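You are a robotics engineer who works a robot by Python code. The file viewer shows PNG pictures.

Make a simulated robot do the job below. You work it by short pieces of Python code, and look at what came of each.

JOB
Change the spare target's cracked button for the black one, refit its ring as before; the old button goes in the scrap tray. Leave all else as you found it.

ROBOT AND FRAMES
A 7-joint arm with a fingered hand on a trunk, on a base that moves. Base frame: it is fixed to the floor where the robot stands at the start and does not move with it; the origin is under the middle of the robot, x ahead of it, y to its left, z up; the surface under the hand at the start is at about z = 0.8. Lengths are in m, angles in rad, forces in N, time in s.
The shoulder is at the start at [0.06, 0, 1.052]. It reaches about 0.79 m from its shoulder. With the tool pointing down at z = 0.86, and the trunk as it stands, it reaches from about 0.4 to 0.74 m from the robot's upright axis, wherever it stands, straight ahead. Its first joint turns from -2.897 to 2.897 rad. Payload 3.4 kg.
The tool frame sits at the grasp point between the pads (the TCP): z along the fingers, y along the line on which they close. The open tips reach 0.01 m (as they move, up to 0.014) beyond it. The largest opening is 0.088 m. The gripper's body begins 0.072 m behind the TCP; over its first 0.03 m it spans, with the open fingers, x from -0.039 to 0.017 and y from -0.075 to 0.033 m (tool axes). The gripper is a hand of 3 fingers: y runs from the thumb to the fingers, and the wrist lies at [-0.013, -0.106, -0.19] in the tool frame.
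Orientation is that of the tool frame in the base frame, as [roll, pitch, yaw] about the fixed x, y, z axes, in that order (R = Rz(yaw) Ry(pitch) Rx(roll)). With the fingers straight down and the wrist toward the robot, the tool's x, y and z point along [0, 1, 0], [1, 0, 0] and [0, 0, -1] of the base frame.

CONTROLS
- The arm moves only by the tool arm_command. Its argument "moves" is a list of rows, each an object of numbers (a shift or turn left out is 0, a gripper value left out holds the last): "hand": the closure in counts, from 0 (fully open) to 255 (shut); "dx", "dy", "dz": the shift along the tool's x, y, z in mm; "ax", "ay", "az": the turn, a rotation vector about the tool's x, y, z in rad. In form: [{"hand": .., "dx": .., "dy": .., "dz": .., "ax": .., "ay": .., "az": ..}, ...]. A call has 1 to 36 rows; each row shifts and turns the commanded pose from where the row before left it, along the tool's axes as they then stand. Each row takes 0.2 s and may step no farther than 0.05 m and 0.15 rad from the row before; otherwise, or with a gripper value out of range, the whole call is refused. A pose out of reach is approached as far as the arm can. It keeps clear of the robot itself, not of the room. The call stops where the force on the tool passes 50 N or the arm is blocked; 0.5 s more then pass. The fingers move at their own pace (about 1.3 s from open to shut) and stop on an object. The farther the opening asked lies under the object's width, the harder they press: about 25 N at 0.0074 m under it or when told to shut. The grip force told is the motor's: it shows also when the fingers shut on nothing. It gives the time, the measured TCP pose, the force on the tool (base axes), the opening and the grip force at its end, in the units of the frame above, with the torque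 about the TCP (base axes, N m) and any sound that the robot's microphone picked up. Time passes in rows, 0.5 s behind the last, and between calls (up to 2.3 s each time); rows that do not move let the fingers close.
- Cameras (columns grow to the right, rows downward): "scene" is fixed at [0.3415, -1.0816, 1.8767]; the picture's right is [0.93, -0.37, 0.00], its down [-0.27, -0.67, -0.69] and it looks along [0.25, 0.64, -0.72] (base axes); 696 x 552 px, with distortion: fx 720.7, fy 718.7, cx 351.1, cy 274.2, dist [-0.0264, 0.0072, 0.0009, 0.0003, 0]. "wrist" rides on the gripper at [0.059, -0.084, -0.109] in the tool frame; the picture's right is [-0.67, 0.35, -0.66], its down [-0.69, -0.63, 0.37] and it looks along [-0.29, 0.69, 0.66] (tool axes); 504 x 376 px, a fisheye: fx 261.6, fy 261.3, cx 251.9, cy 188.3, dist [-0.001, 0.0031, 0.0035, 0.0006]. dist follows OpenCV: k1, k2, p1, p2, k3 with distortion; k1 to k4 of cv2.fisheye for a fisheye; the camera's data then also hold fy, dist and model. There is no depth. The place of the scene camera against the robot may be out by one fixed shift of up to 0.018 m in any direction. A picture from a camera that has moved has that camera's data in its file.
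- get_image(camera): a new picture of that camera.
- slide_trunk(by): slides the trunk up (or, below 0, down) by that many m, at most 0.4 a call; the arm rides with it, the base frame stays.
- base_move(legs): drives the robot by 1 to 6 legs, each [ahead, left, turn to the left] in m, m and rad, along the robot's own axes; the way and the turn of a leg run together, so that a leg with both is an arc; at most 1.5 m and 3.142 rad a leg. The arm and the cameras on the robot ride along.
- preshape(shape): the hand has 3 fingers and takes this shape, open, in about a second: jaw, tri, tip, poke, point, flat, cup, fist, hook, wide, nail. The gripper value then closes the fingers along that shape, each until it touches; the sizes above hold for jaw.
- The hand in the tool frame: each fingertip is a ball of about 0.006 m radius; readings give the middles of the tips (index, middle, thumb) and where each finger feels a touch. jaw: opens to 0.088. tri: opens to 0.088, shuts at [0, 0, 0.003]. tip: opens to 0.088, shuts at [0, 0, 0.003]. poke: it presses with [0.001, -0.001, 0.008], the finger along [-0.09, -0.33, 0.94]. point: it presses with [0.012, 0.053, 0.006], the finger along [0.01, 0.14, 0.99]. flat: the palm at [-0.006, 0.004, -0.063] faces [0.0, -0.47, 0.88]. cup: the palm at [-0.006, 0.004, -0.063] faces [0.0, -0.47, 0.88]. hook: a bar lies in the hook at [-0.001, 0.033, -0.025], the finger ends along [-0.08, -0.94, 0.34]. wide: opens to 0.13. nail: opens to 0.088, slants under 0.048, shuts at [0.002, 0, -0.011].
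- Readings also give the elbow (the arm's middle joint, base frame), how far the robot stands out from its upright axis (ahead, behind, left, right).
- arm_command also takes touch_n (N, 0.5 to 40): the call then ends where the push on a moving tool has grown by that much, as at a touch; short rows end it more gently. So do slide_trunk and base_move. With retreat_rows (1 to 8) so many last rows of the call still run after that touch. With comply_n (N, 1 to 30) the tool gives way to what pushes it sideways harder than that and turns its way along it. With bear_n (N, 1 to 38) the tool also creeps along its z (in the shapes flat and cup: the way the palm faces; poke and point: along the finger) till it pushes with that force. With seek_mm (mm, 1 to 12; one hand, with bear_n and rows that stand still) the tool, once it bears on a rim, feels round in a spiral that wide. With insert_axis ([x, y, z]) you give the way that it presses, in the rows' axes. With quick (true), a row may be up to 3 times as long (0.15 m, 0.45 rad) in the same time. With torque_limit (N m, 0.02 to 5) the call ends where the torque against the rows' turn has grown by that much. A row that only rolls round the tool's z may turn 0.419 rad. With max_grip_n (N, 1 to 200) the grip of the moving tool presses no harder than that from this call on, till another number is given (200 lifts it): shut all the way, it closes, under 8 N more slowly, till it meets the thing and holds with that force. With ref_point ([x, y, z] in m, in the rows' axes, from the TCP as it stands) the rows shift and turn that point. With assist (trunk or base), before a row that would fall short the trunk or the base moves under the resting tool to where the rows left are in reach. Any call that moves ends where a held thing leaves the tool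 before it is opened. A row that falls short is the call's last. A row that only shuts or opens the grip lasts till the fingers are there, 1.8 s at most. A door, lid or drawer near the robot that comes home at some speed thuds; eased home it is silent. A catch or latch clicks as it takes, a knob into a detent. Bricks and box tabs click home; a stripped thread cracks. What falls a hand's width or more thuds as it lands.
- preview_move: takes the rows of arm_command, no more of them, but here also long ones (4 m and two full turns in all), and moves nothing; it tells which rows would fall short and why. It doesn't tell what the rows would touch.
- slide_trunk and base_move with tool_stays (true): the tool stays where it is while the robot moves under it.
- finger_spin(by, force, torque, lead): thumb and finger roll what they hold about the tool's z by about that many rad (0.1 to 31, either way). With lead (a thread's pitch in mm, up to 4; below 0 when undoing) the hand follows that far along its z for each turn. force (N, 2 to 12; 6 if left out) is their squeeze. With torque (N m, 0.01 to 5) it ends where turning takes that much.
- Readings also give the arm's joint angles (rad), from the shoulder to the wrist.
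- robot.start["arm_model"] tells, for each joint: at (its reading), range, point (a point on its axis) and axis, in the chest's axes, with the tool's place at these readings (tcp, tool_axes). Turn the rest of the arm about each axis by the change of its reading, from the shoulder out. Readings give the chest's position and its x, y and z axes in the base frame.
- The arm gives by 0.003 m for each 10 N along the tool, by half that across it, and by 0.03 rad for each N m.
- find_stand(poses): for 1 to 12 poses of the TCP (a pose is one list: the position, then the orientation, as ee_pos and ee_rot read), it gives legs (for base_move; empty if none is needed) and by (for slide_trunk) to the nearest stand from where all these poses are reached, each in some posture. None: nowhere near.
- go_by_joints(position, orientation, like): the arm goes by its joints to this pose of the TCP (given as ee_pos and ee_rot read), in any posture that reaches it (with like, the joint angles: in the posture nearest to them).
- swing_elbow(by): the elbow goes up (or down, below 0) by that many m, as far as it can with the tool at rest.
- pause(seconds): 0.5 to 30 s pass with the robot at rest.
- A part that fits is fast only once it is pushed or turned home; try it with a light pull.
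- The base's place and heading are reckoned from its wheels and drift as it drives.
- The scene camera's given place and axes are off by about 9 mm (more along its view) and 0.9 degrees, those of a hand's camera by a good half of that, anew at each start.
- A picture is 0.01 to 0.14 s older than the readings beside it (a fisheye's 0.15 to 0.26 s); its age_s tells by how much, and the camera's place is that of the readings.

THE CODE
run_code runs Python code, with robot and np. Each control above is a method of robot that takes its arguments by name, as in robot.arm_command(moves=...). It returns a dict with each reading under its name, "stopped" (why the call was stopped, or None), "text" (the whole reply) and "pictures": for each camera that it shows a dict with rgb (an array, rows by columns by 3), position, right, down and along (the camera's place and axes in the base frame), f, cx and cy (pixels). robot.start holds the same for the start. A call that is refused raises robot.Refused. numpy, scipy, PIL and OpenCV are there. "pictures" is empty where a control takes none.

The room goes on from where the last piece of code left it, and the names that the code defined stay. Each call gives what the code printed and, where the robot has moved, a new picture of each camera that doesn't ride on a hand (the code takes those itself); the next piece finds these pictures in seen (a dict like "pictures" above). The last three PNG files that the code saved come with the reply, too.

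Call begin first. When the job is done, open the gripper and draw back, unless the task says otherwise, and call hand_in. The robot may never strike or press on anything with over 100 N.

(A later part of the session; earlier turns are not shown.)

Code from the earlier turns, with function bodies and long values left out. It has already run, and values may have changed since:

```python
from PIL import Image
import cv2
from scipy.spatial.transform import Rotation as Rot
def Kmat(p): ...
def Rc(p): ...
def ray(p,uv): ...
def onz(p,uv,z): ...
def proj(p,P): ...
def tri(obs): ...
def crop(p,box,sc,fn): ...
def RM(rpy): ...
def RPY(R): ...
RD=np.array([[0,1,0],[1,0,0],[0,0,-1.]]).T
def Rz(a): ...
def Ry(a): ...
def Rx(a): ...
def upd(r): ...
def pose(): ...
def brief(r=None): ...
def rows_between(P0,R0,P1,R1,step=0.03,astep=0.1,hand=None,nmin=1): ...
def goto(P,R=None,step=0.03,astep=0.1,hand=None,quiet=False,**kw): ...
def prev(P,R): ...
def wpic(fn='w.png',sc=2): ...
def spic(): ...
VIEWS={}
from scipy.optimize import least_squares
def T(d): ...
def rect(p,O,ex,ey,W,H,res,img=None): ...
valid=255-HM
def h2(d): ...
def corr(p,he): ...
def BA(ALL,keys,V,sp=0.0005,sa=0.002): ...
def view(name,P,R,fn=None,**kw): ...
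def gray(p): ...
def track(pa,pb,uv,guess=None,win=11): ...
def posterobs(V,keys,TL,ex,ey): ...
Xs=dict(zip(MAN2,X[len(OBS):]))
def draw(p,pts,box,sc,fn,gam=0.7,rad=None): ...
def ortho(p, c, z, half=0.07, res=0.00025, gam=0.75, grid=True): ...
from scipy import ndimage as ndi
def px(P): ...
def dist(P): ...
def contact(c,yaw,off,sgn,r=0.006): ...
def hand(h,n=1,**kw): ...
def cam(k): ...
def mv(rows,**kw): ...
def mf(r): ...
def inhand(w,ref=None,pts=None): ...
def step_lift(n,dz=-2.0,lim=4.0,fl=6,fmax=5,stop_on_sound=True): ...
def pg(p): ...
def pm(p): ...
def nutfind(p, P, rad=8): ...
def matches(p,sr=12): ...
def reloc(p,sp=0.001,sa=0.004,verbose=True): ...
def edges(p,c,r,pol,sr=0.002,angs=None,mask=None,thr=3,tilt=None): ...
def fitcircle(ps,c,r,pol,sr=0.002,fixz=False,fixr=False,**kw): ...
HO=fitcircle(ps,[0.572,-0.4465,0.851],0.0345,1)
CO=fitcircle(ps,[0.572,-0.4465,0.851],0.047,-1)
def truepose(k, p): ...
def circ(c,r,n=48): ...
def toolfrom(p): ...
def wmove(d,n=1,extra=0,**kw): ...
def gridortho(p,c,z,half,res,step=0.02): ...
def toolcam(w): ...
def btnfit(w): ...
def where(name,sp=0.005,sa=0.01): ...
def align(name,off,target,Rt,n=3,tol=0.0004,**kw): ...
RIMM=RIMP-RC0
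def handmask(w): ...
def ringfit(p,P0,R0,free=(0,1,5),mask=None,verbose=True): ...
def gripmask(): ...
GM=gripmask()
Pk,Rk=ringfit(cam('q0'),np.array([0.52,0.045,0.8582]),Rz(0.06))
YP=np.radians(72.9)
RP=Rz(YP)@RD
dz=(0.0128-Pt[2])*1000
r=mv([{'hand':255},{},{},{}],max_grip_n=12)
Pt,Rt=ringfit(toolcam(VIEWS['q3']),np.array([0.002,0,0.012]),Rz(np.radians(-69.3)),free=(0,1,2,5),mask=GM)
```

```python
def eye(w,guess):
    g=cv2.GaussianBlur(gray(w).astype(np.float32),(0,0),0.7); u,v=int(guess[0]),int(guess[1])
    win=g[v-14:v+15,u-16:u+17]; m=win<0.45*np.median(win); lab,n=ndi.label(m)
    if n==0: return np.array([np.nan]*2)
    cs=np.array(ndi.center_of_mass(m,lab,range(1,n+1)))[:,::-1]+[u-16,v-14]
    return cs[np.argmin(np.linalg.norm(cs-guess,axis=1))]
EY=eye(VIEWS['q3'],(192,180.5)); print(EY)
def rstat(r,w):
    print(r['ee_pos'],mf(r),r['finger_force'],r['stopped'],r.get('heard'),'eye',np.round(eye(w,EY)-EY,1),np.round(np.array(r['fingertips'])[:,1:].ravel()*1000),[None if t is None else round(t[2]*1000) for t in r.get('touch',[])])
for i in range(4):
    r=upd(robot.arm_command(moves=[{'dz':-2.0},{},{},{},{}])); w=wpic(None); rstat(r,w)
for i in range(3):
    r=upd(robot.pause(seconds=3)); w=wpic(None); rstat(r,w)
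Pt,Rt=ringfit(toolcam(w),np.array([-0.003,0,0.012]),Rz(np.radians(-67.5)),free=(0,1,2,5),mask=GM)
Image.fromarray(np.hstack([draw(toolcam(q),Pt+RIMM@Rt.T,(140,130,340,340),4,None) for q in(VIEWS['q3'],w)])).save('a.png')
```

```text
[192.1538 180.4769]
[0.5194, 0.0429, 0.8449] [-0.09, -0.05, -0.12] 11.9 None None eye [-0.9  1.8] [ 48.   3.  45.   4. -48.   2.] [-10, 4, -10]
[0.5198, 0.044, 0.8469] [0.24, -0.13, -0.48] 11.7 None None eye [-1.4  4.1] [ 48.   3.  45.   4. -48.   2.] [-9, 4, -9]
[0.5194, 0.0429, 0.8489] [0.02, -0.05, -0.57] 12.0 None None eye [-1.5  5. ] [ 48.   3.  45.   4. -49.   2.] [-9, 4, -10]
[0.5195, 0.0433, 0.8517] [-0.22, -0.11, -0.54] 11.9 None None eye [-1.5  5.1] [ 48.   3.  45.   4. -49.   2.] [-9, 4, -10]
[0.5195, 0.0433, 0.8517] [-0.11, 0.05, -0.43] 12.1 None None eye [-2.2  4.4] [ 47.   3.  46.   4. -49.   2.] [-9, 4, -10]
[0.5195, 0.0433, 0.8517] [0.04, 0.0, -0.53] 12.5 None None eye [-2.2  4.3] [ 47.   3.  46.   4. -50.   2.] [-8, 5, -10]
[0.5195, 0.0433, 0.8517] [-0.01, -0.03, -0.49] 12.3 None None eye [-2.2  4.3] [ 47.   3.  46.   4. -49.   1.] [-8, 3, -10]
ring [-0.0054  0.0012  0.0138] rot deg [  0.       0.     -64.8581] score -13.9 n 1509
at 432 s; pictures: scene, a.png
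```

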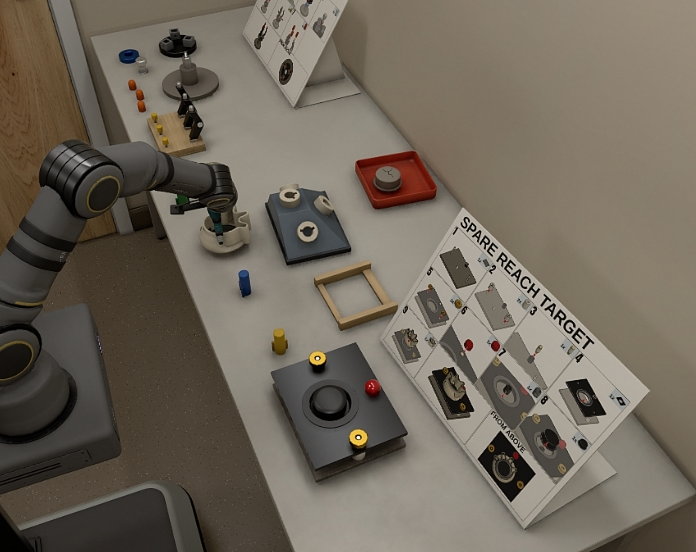

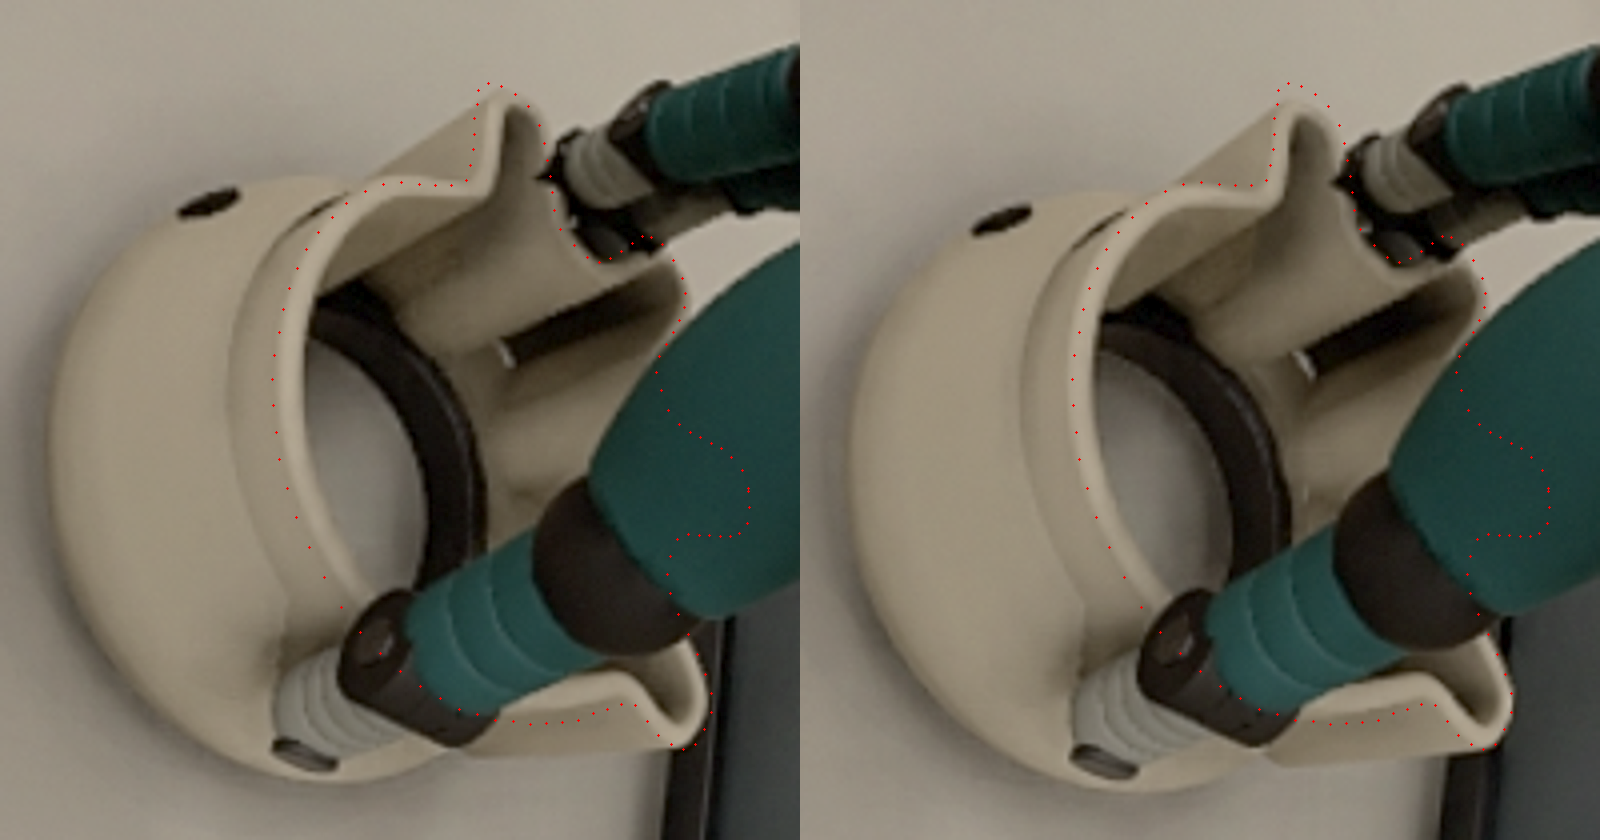

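```python
view('q4',None,None,None)
tq3=toolcam(VIEWS['q3'])
# upright reference pose of ring in q3 (table-borne): z from geometry
Pq2,Rq2=ringfit(toolcam(VIEWS['q2']),np.array([0.001,0,0.0139]),Rz(np.radians(-69)),free=(0,1,2,5),mask=GM)
Pq3,Rq3=ringfit(tq3,np.array([-0.003,0,0.0128]),Rz(np.radians(-67.4)),free=(0,1,2,5),mask=GM)
EYM=Xs['eye']-np.array([0.5716,-0.4462,0.8977])
for k,P,R in(('q2',Pq2,Rq2),('q3',Pq3,Rq3)):
    pe=proj(toolcam(VIEWS[k]),P+R@EYM)[0]; print(k,pe,eye(VIEWS[k],pe))
Pq0,Rq0=ringfit(toolcam(VIEWS['q0']),np.array([0.002,-0.001,-0.043]),Rz(np.radians(-69.3)),free=(0,1,2,5))
Pq1,Rq1=ringfit(toolcam(VIEWS['q1']),np.array([0.0049,0.0007,-0.0137]),Rz(np.radians(-69.6)),free=(0,1,2,5))
def inring(q,P,R):
    o=dict(q); o['position']=R.T@(q['position']-P); o['right'],o['down'],o['along']=(R.T@Rc(q)).T; return o
RV={k:inring(toolcam(VIEWS[k]),P,R) for k,P,R in(('q0',Pq0,Rq0),('q1',Pq1,Rq1),('q2',Pq2,Rq2),('q3',Pq3,Rq3))}
SB=fitcircle(list(RV.values()),[0,0,-0.058],0.0295,-1,sr=0.004,angs=np.arange(-10,95,3),thr=4)
fitcircle(list(RV.values()),[0,0,-0.058],0.0295,-1,sr=0.004,angs=np.arange(-10,95,3),thr=4,fixz=True)
Image.fromarray(np.hstack([draw(RV[k],np.vstack([circ(SB[:3],SB[3]),RIMM]),(130,130,330,340),4,None) for k in('q0','q3')])).save('a.png')
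```

```text
t 432.5 pos [0.5195, 0.0433, 0.8517] rot [-3.14, -0.003, 2.838] F [-0.1, -0.4, -0.6] T [0.01, 0.03, 0.01] w 0.0846 ff 11.9 stop None
   mean force : [-0.05, 0.08, -0.82]
   touch : [[0.0053, 0.042, -0.0075], [-0.0094, 0.0415, 0.0044], [0.0006, -0.0423, -0.0101]]
ring [0.0011 0.0005 0.0139] rot deg [  0.       0.     -68.9832] score -14.48 n 1359
ring [-0.0029  0.0006  0.0128] rot deg [  0.       0.     -67.4024] score -13.69 n 1408
q2 [196.3359 174.8092] [197.5263 175.0526]
q3 [190.5955 180.3767] [192.1538 180.4769]
ring [ 0.0043 -0.0004 -0.0447] rot deg [  0.       0.     -69.7245] score -17.43 n 2587
ring [ 0.0049  0.0007 -0.0137] rot deg [  0.       0.     -69.5937] score -16.8 n 2119
circle [-0.0002  0.     -0.0535  0.0297] n [35, 35, 34, 33] med mm 0.114
circle [ 0.0026  0.0018 -0.058   0.0304] n [33, 35, 34, 33] med mm 0.207
at 433 s; pictures: scene, a.png
```

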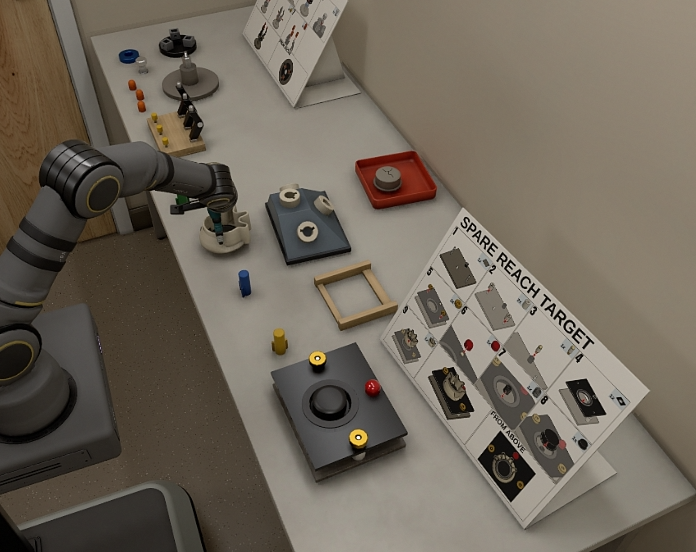

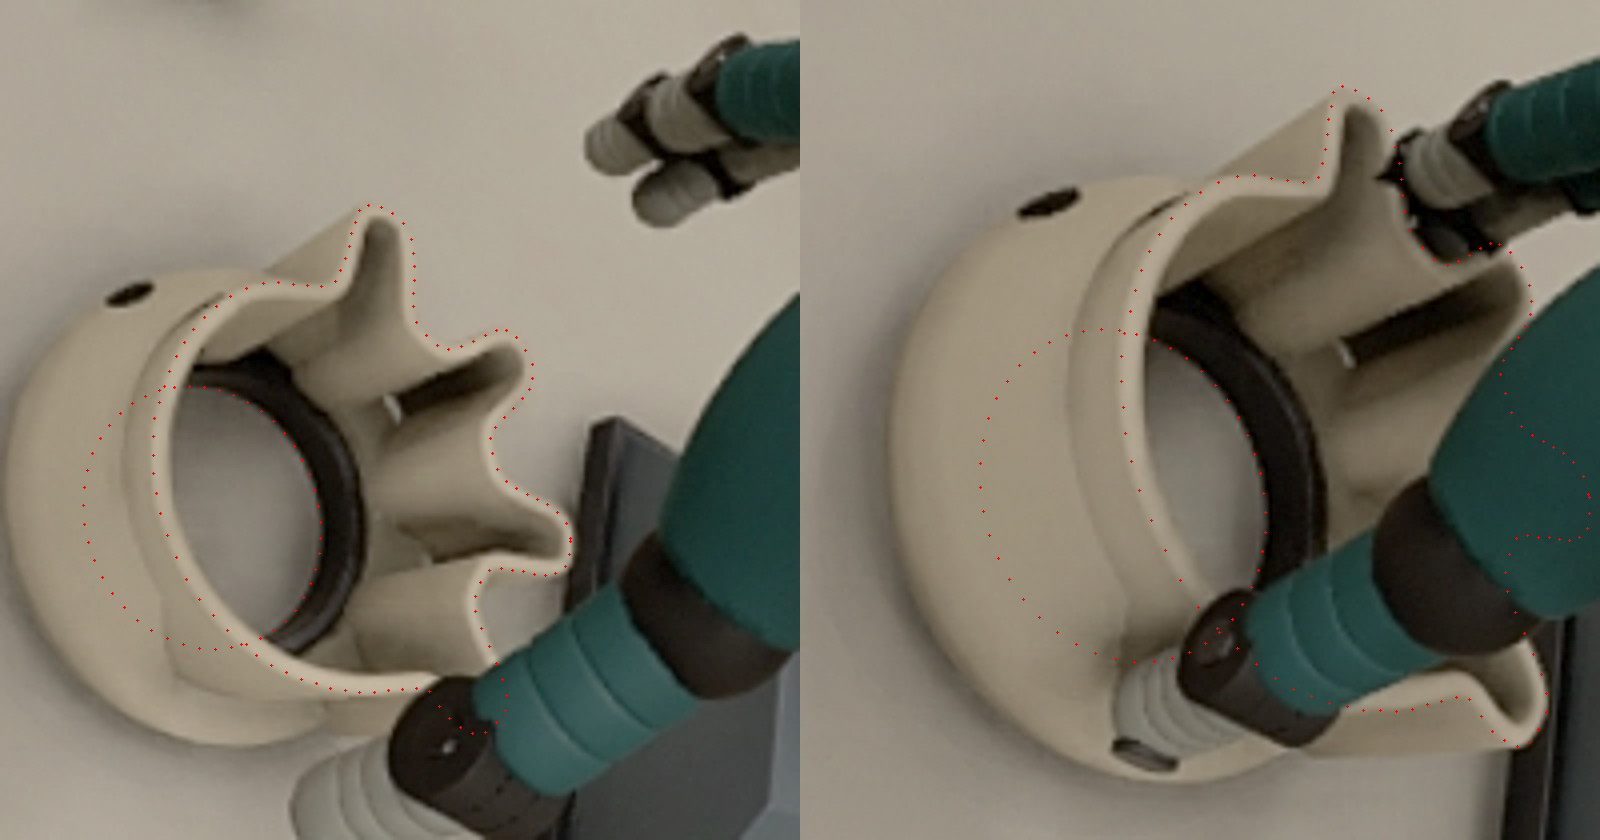

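```python
ref=RV['q2']; gref=np.log(cv2.GaussianBlur(gray(VIEWS['q2']).astype(np.float32),(0,0),0.5)+25)
def patch(uv,z,h=4,hv=None):
    hv=hv or h
    g=np.array([(uv[0]+i,uv[1]+j) for i in range(-h,h+1) for j in range(-hv,hv+1)],float)
    P=onz(ref,g,z); v=ndi.map_coordinates(gref,[g[:,1],g[:,0]],order=1); v=v-v.mean(); return P,v/np.linalg.norm(v)
def c2(u,v): return (130+u/5,120+v/5)
slot=tri([(RV['q0'],(130+392/4,130+408/4)),(RV['q2'],c2(700,480)),(RV['q3'],(130+546/4,130+352/4))]); print(slot)
ey3=tri([(RV[k],eye(VIEWS[k],proj(RV[k],EYM)[0])) for k in RV]); print(ey3,EYM)
PATCH={'eye':patch(eye(VIEWS['q2'],(197.5,175)),ey3[0][2],9,4),'slot':patch(c2(705,475),slot[0][2],5),
 'l1':patch(c2(718,185),-0.0005,4),'cc':patch(c2(680,268),-0.0005,4),'cc2':patch(c2(600,268),-0.0005,4),'l2':patch(c2(885,378),-0.0005,4),
 'n1':patch(c2(458,470),-0.0005,3),'n2':patch(c2(478,620),-0.0005,3),'n3':patch(c2(520,700),-0.0005,3),'n4':patch(c2(490,340),-0.0005,3),
 'seam':patch(c2(470,288),-0.009,4),
 's1':patch(c2(505,478),-0.0535,3),'s2':patch(c2(560,540),-0.0535,3),'s3':patch(c2(592,620),-0.0535,3),'s4':patch(c2(592,710),-0.0535,3)}
def ringpose(w,P0,R0,names=None,verbose=True,extra=True):
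    q=toolcam(w); names=names or list(PATCH); x=np.zeros(6)
    def T(x): return P0+x[:3]*1e-3,Rot.from_rotvec(x[3:]*0.02).as_matrix()@R0
    for sg in(2.0,1.0,0.5):
        g=np.log(cv2.GaussianBlur(gray(w).astype(np.float32),(0,0),sg)+25)
        def res(x):
            P,R=T(x); o=[]
            for n in names:
                X_,v0=PATCH[n]; uv=proj(q,P+X_@R.T); v=ndi.map_coordinates(g,[uv[:,1],uv[:,0]],order=1); v=v-v.mean(); o.append(v/(np.linalg.norm(v)+1e-6)-v0)
            return o
        s=least_squares(lambda x:np.r_[np.concatenate(res(x)),0.003*x],x,diff_step=None,x_scale=1.0,jac=lambda x:np.array([(np.r_[np.concatenate(res(x+e*0.05)),0.003*(x+e*0.05)]-np.r_[np.concatenate(res(x-e*0.05)),0.003*(x-e*0.05)])/0.1 for e in np.eye(6)]).T,max_nfev=30); x=s.x
    P,R=T(x)
    if verbose:
        ax=R[:,2]; print('rim',P*1000,'tilt deg (x,y)',np.degrees(ax[:2]).round(2),'yaw',round(np.degrees(np.arctan2(R[1,0],R[0,0])),2),'spigot',(P+R@[0,0,-0.055])*1000,'ncc',{n:round(1-0.5*float(e@e),2) for n,e in zip(names,res(x)) if 1-0.5*e@e<0.85})
    return P,R
ringpose(VIEWS['q2'],Pq2,Rq2);ringpose(VIEWS['q1'],Pq1,Rq1)
P3_,R3_=ringpose(VIEWS['q3'],Pq3,Rq3)
P4_,R4_=ringpose(VIEWS['q4'],P3_+[-0.001,0,-0.001],Rx(-0.04)@R3_)
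ringpose(VIEWS['q4'],P3_,R3_)
ringpose(VIEWS['p1'],np.array([0.002,0,0.0115]),Rz(np.radians(-69.2)))
ringpose(VIEWS['p0'],np.array([0.002,0,0.0115]),Rz(np.radians(-69.2)))
draw(inring(toolcam(VIEWS['q4']),P4_,R4_),np.vstack([circ(SB[:3],SB[3]),RIMM,ey3[0],slot[0]]),(130,130,330,340),5,'a.png');
```

```text
(array([ 0.0348,  0.035 , -0.0384]), [array([0.1, 0.5]), array([-0.1, -0.5]), array([-0.1, -0.1])])
(array([-0.0401,  0.0264, -0.0233]), [array([0.2, 0.4]), array([ 0.2, -0.2]), array([-0. , -0.3]), array([-0.5,  0. ])]) [-0.0393  0.0286 -0.0268]
rim [ 1.1326  0.4813 13.9152] tilt deg (x,y) [0. 0.] yaw -68.98 spigot [  1.1326   0.4813 -41.0848] ncc {}
rim [  3.2077   1.2268 -11.4249] tilt deg (x,y) [-0.21 -0.13] yaw -68.75 spigot [  3.4103   1.3538 -66.4244] ncc {}
rim [-3.4951  0.7153 13.102 ] tilt deg (x,y) [-0.09 -0.04] yaw -67.73 spigot [ -3.4131   0.7583 -41.898 ] ncc {}
rim [-2.8622  0.3912 10.9886] tilt deg (x,y) [0.8 2.5] yaw -68.02 spigot [ -3.6317  -2.0053 -43.9538] ncc {}
rim [-2.8625  0.3913 10.9888] tilt deg (x,y) [0.8 2.5] yaw -68.02 spigot [ -3.632   -2.0052 -43.9536] ncc {}
rim [ 1.4068  0.2573 11.8207] tilt deg (x,y) [0.24 0.62] yaw -69.32 spigot [  1.1767  -0.3384 -43.1756] ncc {}
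rim [ 0.8912  0.5197 11.3335] tilt deg (x,y) [-0.38  3.15] yaw -68.96 spigot [  1.2556  -2.5055 -43.582 ] ncc {'n3': 0.76}
at 433 s; pictures: a.png
```

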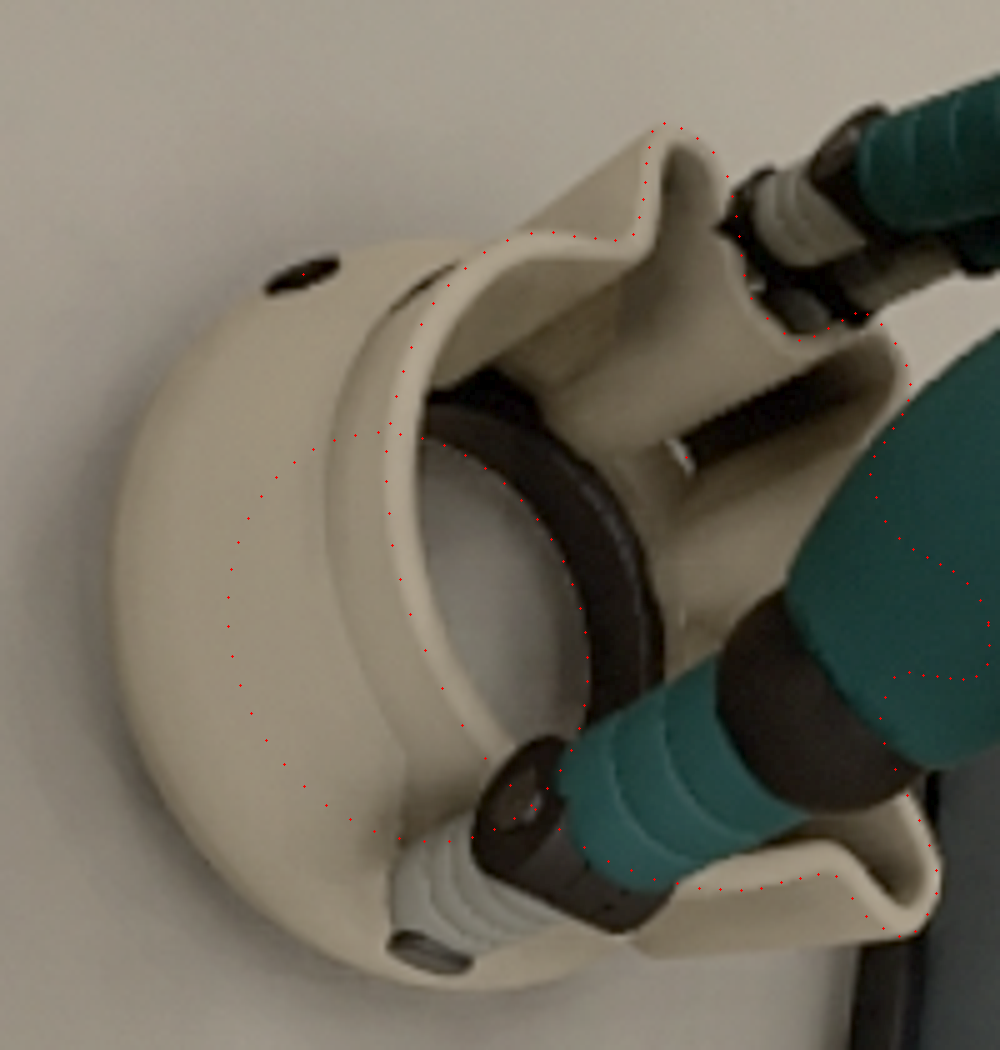

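```python
r=mv([{'dz':-4.0}]*8+[{},{}]); w=wpic(None); rstat(r,w)
Pin,Rin=ringpose(w,P4_,R4_)
if abs(Pin[2]-P4_[2])<0.002 and not r['stopped']:
    Rt=Rin.T@RD
    r=goto([0.52,0.04,0.97],Rt,step=0.008,astep=0.02)
    view('q5',None,None,None); Pin,Rin=ringpose(VIEWS['q5'],Pin,Rin)
    r=goto([0.55,-0.20,0.97],Rt,step=0.012)
    view('q6',None,None,'a.png'); Pin,Rin=ringpose(VIEWS['q6'],Pin,Rin)
```

```text
t 434.8 pos [0.52, 0.0433, 0.8838] rot [-3.14, -0.003, 2.838] F [0.3, -0.9, -0.2] T [-0.03, 0.03, 0.05] w 0.0798 ff 12.1 stop None
   mean force : [-0.01, -0.2, -0.98]
   touch : [[0.0059, 0.0423, -0.0076], [-0.0081, 0.0416, 0.0044], [0.0001, -0.0422, -0.0113]]
   joints allow a turn about the tool's z of : [2.618, -1.222]
[0.52, 0.0433, 0.8838] [-0.01, -0.2, -0.98] 12.1 None None eye [-3.   6.4] [ 47.   2.  46.   4. -48.   2.] [-8, 4, -11]
rim [-2.754  -0.1311  9.7446] tilt deg (x,y) [0.21 3.22] yaw -67.26 spigot [ -2.9522  -3.2203 -45.1682] ncc {'n3': 0.81}
t 437.3 pos [0.5187, 0.0394, 0.9679] rot [3.138, -0.058, 2.751] F [-0.3, -0.4, -0.2] T [0.01, -0.01, -0.02] w 0.0789 ff 12.3 stop None
   touch : [[0.0051, 0.0421, -0.0079], [-0.0102, 0.0417, 0.0043], [0.0011, -0.0423, -0.0101]]
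   joints allow a turn about the tool's z of : [2.443, -1.222]
t 438.3 pos [0.5187, 0.0396, 0.968] rot [3.138, -0.058, 2.751] F [0.0, 0.5, -0.1] T [0.01, 0.01, 0.0] w 0.0789 ff 11.9 stop None
   mean force : [-0.02, 0.13, -0.66]
   touch : [[0.0051, 0.0409, -0.0083], [-0.0092, 0.0414, 0.0043], [-0.0004, -0.0409, -0.0094]]
rim [-3.6154  0.5707 10.8451] tilt deg (x,y) [0.66 4.98] yaw -68.31 spigot [ -4.2455  -4.2082 -43.9433] ncc {'slot': 0.84, 'n1': 0.67, 'n2': 0.68, 'n3': 0.64, 's4': 0.66}
t 443.8 pos [0.5497, -0.1991, 0.9708] rot [3.137, -0.056, 2.743] F [-0.2, 0.0, -0.9] T [0.01, 0.0, 0.02] w 0.0791 ff 11.8 stop None
   touch : [[0.0056, 0.0423, -0.0067], [-0.0094, 0.042, 0.0049], [0.0007, -0.042, -0.009]]
   joints allow a turn about the tool's z of : [0.873, -1.571]
t 444.8 pos [0.5496, -0.1991, 0.9707] rot [3.137, -0.058, 2.743] F [0.2, -0.8, -1.5] T [0.01, -0.03, 0.01] w 0.0791 ff 11.5 stop None
   mean force : [-0.09, -0.05, -0.84]
   touch : [[0.0055, 0.0413, -0.0072], [-0.0084, 0.0417, 0.0045], [0.0005, -0.0426, -0.0093]]
rim [-3.404   0.4618 10.1147] tilt deg (x,y) [0.63 4.16] yaw -68.22 spigot [ -4.0129  -3.5353 -44.7365] ncc {'n2': 0.34, 'n3': -0.08}
at 445 s; pictures: scene, a.png
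```

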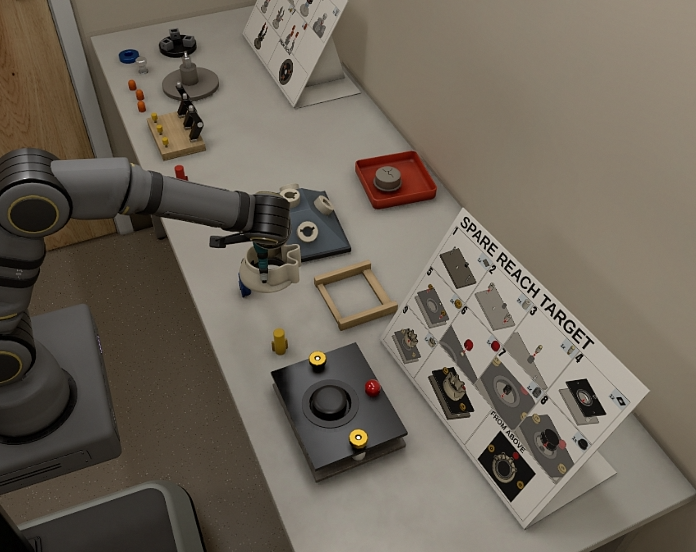

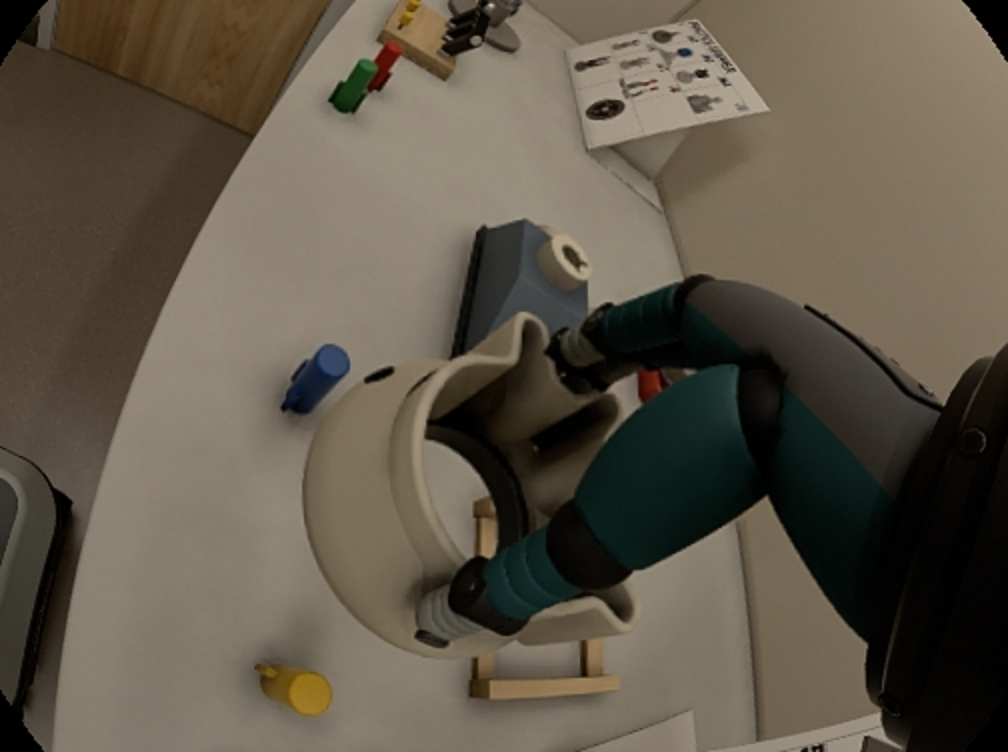

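```python
GOOD=['eye','slot','l1','cc','cc2','l2','n4','seam','s1','s2','s3']
Pin,Rin=ringpose(VIEWS['q6'],Pin,Rin,GOOD)
ringpose(VIEWS['q6'],Pin,Rin,['eye','l1','cc','cc2','l2','n4','seam'])
EY6=eye(VIEWS['q6'],proj(toolcam(VIEWS['q6']),Pin+Rin@ey3[0])[0]); print(EY6)
RC=np.array([0.5714,-0.4461])
Rt=Rin.T@RD
Ptgt=np.r_[RC,0.8977]-Rin.T@Pin; print(Ptgt,RPY(Rt))
DR=np.array([0.001,0.0035,-0.001])
goto([Ptgt[0]+DR[0],Ptgt[1]+DR[1],0.97],Rt,step=0.012)
goto(Ptgt+DR+[0,0,0.042],Rt,step=0.006,touch_n=2)
p,P_,R_=where('u0')
print(eye(VIEWS['u0'],EY6))
def ringworld(P_,R_,Pin,Rin):
    M=R_@RD.T; Pw=P_+M@Pin; Rw=M@Rin
    print('ring world rim',Pw,'spigot err mm',((Pw+Rw@[0,0,-0.055])[:2]-RC)*1000,'z above seat',round((Pw[2]-0.8977)*1000,1),'rot deg',np.degrees(Rot.from_matrix(Rw).as_rotvec()))
    return Pw,Rw
Pw,Rw=ringworld(P_,R_,Pin,Rin)
ringpose(VIEWS['u0'],Pin,Rin,['eye','l1','cc','cc2','l2','n4','seam'])
draw(p,np.vstack([circ(HO[:3],HO[3]),Pw+RIMM@Rw.T,Pw+circ(SB[:3],SB[3])@Rw.T]),(100,130,340,376),5,'a.png',gam=0.55);
```

```text
rim [-3.1051  0.425  10.643 ] tilt deg (x,y) [1.25 4.13] yaw -67.87 spigot [ -4.3014  -3.5364 -44.2011] ncc {}
rim [-3.8405  0.6305 11.4712] tilt deg (x,y) [2.06 3.81] yaw -68.04 spigot [ -5.8141  -3.0289 -43.3714] ncc {}
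[189.6471 187.0588]
[ 0.5723 -0.4429  0.8871] [3.1197830316495323, -0.07208682704857017, 2.757475671403125]
t 449.5 pos [0.5726, -0.4402, 0.9696] rot [3.118, -0.067, 2.754] F [-0.2, -0.7, -1.3] T [0.0, -0.01, 0.03] w 0.0791 ff 12.0 stop None
   touch : [[0.0053, 0.0418, -0.007], [-0.0084, 0.0424, 0.0042], [0.0013, -0.0418, -0.0104]]
   joints allow a turn about the tool's z of : [3.665, -0.524]
t 451.6 pos [0.5725, -0.4395, 0.9305] rot [3.12, -0.075, 2.763] F [0.3, 0.3, -0.6] T [0.03, 0.0, -0.03] w 0.0791 ff 12.5 stop None
   touch : [[0.0048, 0.0422, -0.0064], [-0.009, 0.0416, 0.004], [0.0013, -0.0417, -0.0104]]
   joints allow a turn about the tool's z of : [3.84, -0.698]
t 452.6 pos [0.5735, -0.439, 0.9295] rot [3.12, -0.075, 2.763] F [0.4, -1.0, -0.7] T [0.01, 0.05, -0.01] w 0.0791 ff 12.5 stop None
   mean force : [0.01, 0.07, -0.45]
   touch : [[0.0055, 0.0418, -0.0068], [-0.0095, 0.0421, 0.004], [0.0004, -0.0419, -0.01]]
reloc n 13 nuts 0 med 0.05 dpos [-0.0006 -0.0025 -0.0005] drot [-0.0006  0.0012 -0.0029]
[189.549  186.7843]
ring world rim [ 0.5721 -0.445   0.9397] spigot err mm [0.4581 1.1714] z above seat 42.0 rot deg [0.0965 0.2168 0.1181]
rim [-3.8123  0.6073 11.2674] tilt deg (x,y) [2.02 3.55] yaw -68.03 spigot [ -5.7485  -2.8039 -43.5925] ncc {}
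at 453 s; pictures: scene, a.png
```

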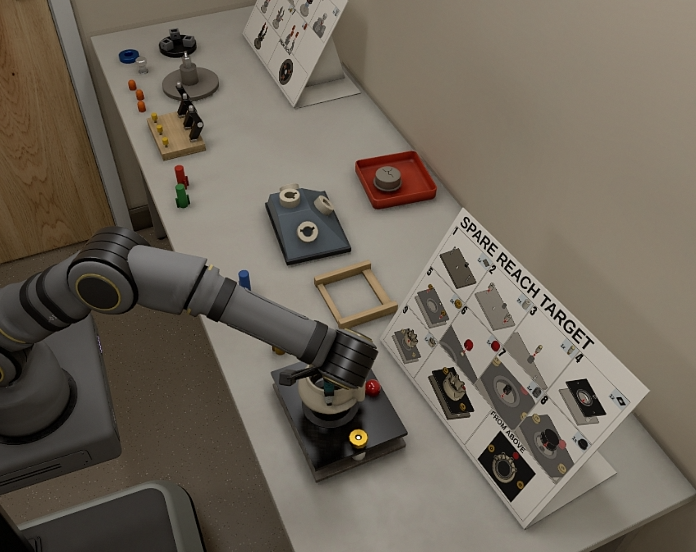

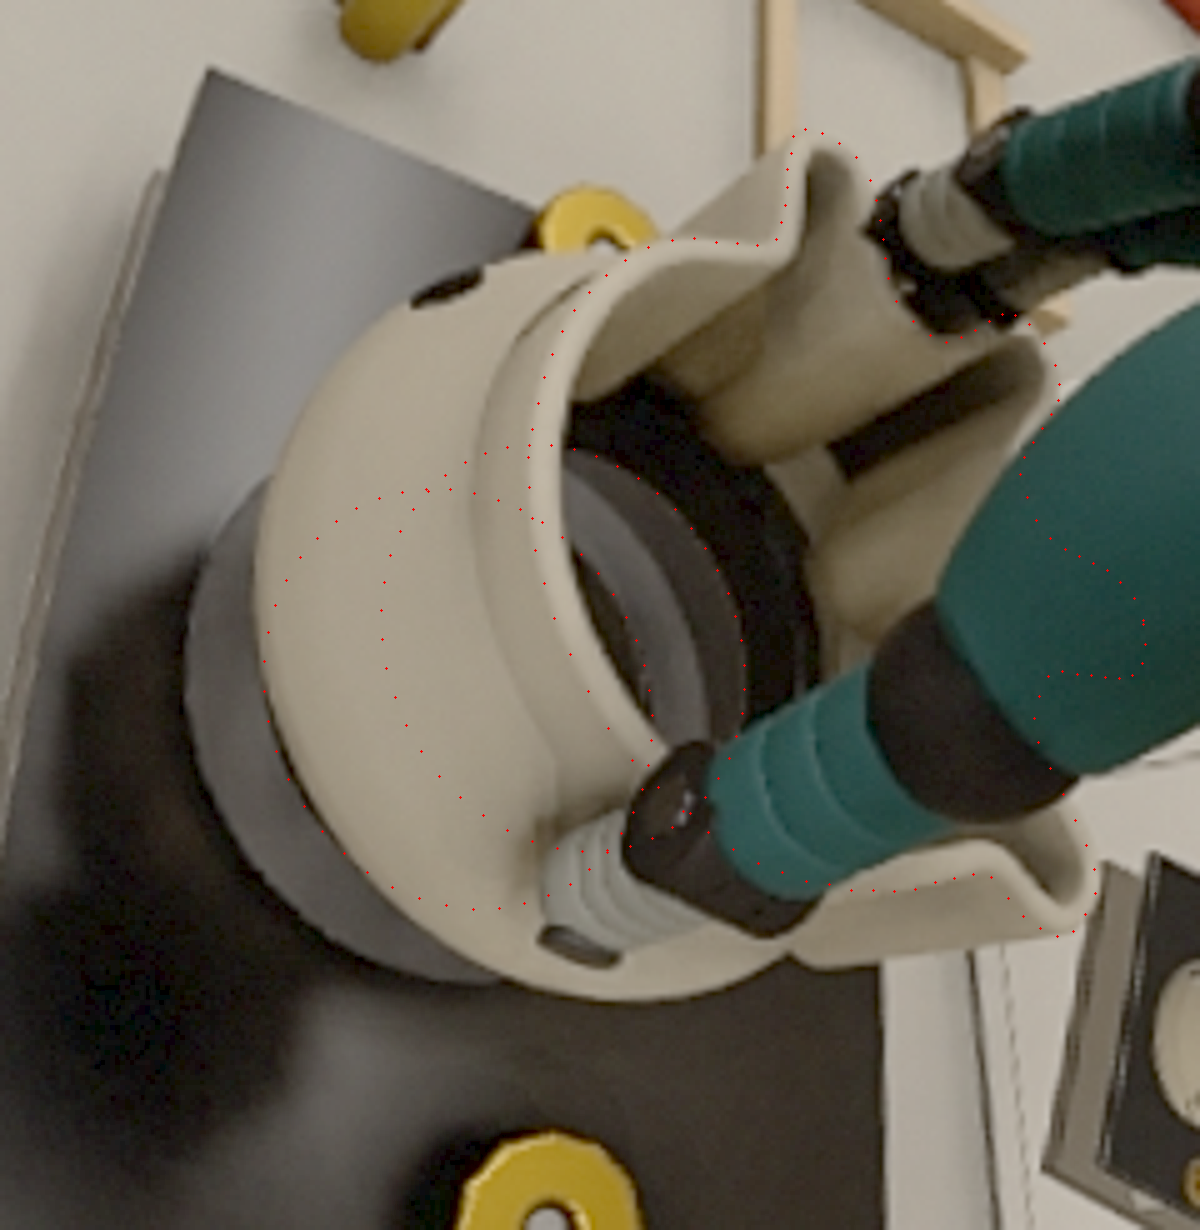

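```python
def collar(p,angs): return fitcircle([p],CO[:3],CO[3],-1,fixz=True,fixr=True,angs=angs,thr=2)
x=collar(p,np.arange(140,245,3)); print((x[:2]-CO[:2])*1000, proj(p,Xs['pFL']), proj(p,Xs['nutR']))
fitcircle([inring(p,Pw,Rw)],SB[:3],SB[3],-1,fixz=True,fixr=True,angs=np.arange(0,90,3),thr=1)
r=wmove([-0.0003,-0.0009,-0.012],6,touch_n=2)
p,P_,R_=where('u1'); print(eye(VIEWS['u1'],EY6))
Pw,Rw=ringworld(P_,R_,Pin,Rin)
x=collar(p,np.arange(150,235,3)); print((x[:2]-CO[:2])*1000)
draw(p,np.vstack([circ(HO[:3],HO[3]),circ(CO[:3],CO[3]),Pw+circ(SB[:3],SB[3])@Rw.T,Xs['pFL'],Xs['nutR']]),(100,130,340,376),5,'a.png',gam=0.55);
```

```text
circle [ 0.5707 -0.4456  0.8542  0.0464] n [26] med mm 0.104
[-0.448   0.6038] [[140.9917 144.103 ]] [[208.986  376.2114]]
circle [ 0.0002 -0.0001 -0.0535  0.0297] n [27] med mm 0.097
t 454.4 pos [0.5733, -0.4395, 0.9169] rot [3.12, -0.075, 2.763] F [0.3, 0.1, -0.6] T [0.03, 0.0, -0.01] w 0.0845 ff 12.5 stop None
   touch : [[0.0063, 0.042, -0.0069], [-0.009, 0.0424, 0.0043], [-0.0006, -0.0421, -0.01]]
   joints allow a turn about the tool's z of : [3.84, -0.698]
t 455.4 pos [0.5732, -0.4394, 0.9171] rot [3.12, -0.075, 2.763] F [0.3, -0.2, 0.5] T [-0.01, 0.0, 0.01] w 0.0789 ff 12.1 stop None
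   mean force : [0.36, -0.05, -0.39]
   touch : [[0.0058, 0.0421, -0.0066], [-0.0096, 0.042, 0.0045], [0.0008, -0.0418, -0.0099]]
reloc n 12 nuts 0 med 0.06 dpos [ 0.0007 -0.0028  0.0001] drot [ 0.0018  0.0007 -0.0049]
[189.2353 187.3529]
ring world rim [ 0.5725 -0.4457  0.9274] spigot err mm [0.9172 0.4354] z above seat 29.7 rot deg [0.066  0.1441 0.0605]
circle [ 0.5711 -0.4461  0.8542  0.0464] n [27] med mm 0.106
[-0.0841  0.0387]
at 455 s; pictures: scene, a.png
```

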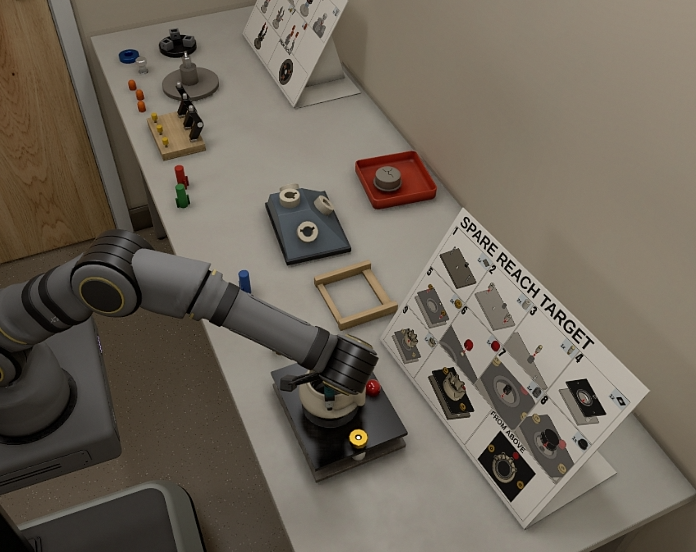

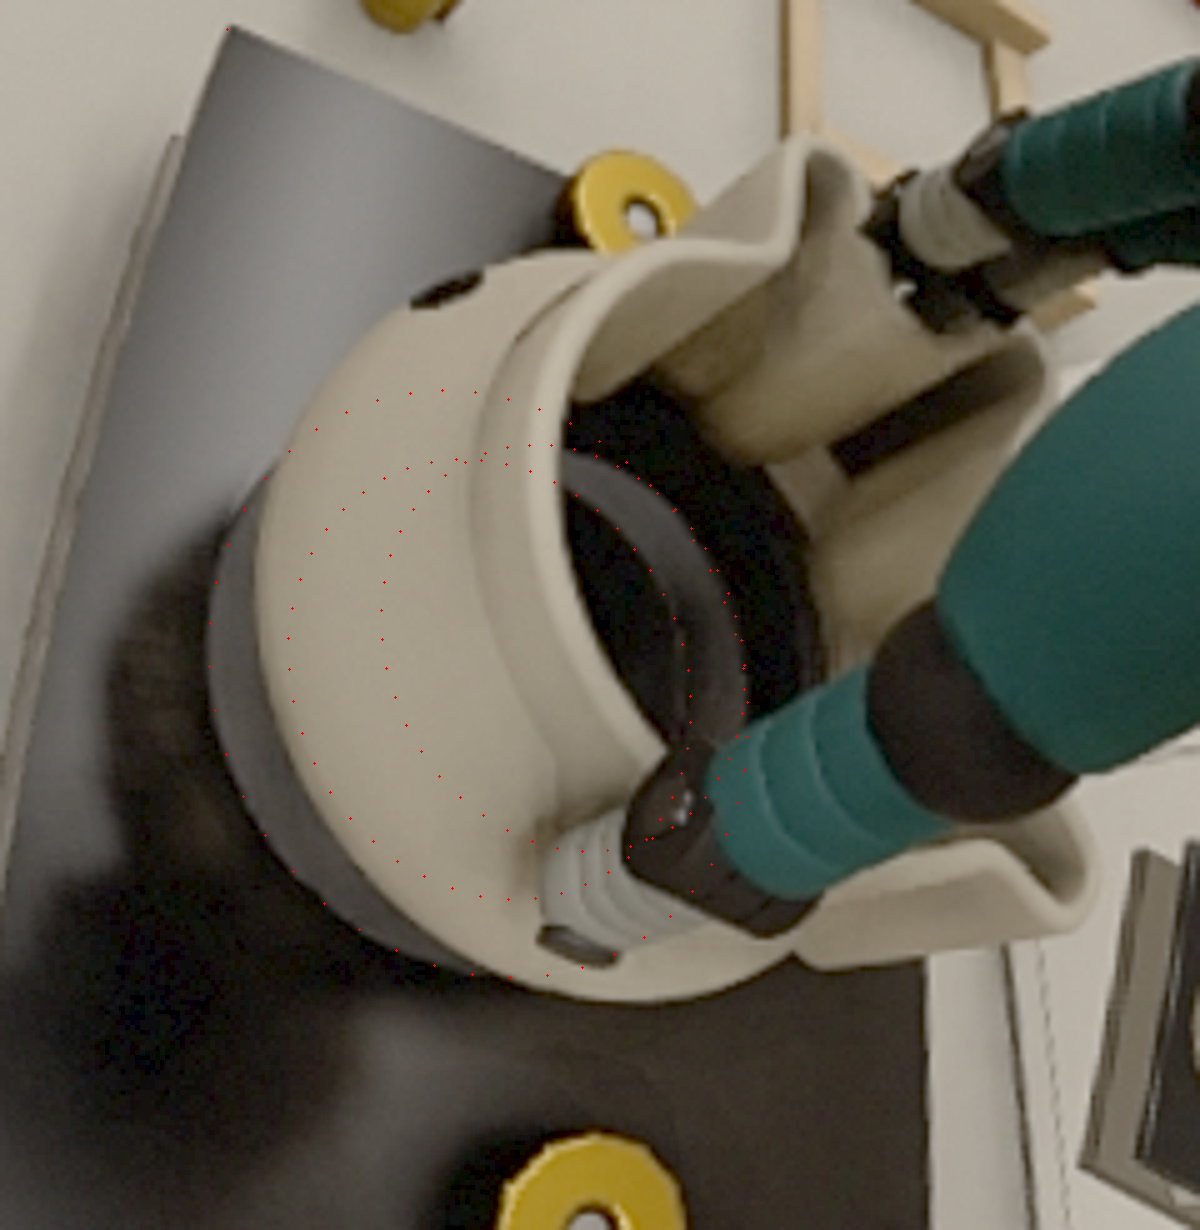

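```python
EY=EY6
def wstep(d,**kw):
    R=pose()[1]; t=R.T@np.array(d,float)*1000
    r=upd(robot.arm_command(moves=[dict(dx=float(t[0]),dy=float(t[1]),dz=float(t[2])),{},{},{},{}],**kw)); w=wpic(None); rstat(r,w); return r,w
r,w=wstep([-0.0009,0,-0.002],touch_n=3)
for i in range(9):
    r,w=wstep([0,0,-0.002],touch_n=3)
    if r['stopped'] or np.linalg.norm(np.array(mf(r))-[0,0,-0.5])>1.5 or r.get('heard'): break
p,P_,R_=where('u2')
Pw,Rw=ringworld(P_,R_,Pin,Rin)
draw(p,np.vstack([circ(CO[:3],CO[3]),Pw+circ(SB[:3],SB[3])@Rw.T,Xs['pFL'],Xs['nutR']]),(100,130,340,376),5,'a.png',gam=0.55);
```

```text
[0.572, -0.4409, 0.9157] [-0.11, -0.14, -0.47] 12.5 None None eye [-0.4  0.3] [ 47.   2.  45.   4. -47.   3.] [-7, 4, -10]
[0.5736, -0.4407, 0.9132] [-0.04, 0.32, -0.64] 12.1 None None eye [-0.6  0.4] [ 47.   2.  45.   4. -47.   3.] [-7, 4, -10]
[0.5736, -0.4398, 0.9108] [-0.15, 0.26, -0.73] 12.5 None None eye [-0.6  0.4] [ 47.   2.  45.   4. -47.   3.] [-7, 4, -10]
[0.5725, -0.4409, 0.9093] [-0.35, 0.37, -0.66] 11.9 None None eye [-0.6  0.4] [ 47.   2.  45.   4. -47.   3.] [-7, 4, -10]
[0.5738, -0.4403, 0.9076] [0.04, 0.2, -0.81] 11.6 None None eye [-0.5  0.2] [ 47.   2.  45.   4. -47.   3.] [-8, 4, -9]
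[0.5733, -0.4402, 0.9053] [0.18, 0.18, -0.29] 12.6 None None eye [-0.6  0.5] [ 47.   2.  45.   4. -49.   2.] [-7, 4, -9]
[0.5737, -0.4413, 0.9034] [0.08, 0.09, -0.69] 12.0 None None eye [-0.5  0.6] [ 46.   3.  45.   4. -48.   2.] [-7, 4, -10]
[0.5723, -0.4391, 0.9005] [0.03, 0.07, -0.68] 12.0 None None eye [ 0.8 -2.2] [ 46.   2.  47.   4. -48.   2.] [-7, 4, -9]
[0.573, -0.441, 0.8994] [-0.08, 0.06, -0.43] 12.1 None None eye [ 0.9 -2.3] [ 47.   2.  47.   4. -48.   2.] [-7, 4, -9]
[0.5719, -0.4403, 0.8977] [0.15, 0.03, -0.54] 11.6 None None eye [ 0.1 -0.5] [ 47.   3.  47.   4. -49.   2.] [-8, 4, -9]
t 468.6 pos [0.572, -0.4402, 0.8977] rot [3.12, -0.075, 2.763] F [0.2, 0.3, 0.5] T [-0.01, -0.02, -0.01] w 0.0842 ff 11.4 stop None
   mean force : [-0.28, 0.15, -0.13]
   touch : [[0.0055, 0.0416, -0.0072], [-0.0086, 0.0419, 0.0046], [0.0016, -0.0402, -0.0098]]
reloc n 12 nuts 0 med 0.04 dpos [ 0.0003 -0.0019  0.0002] drot [ 0.0014  0.0005 -0.0037]
ring world rim [ 0.5718 -0.4457  0.9079] spigot err mm [0.1467 0.587 ] z above seat 10.2 rot deg [0.1567 0.2268 0.1158]
at 469 s; pictures: scene, a.png
```

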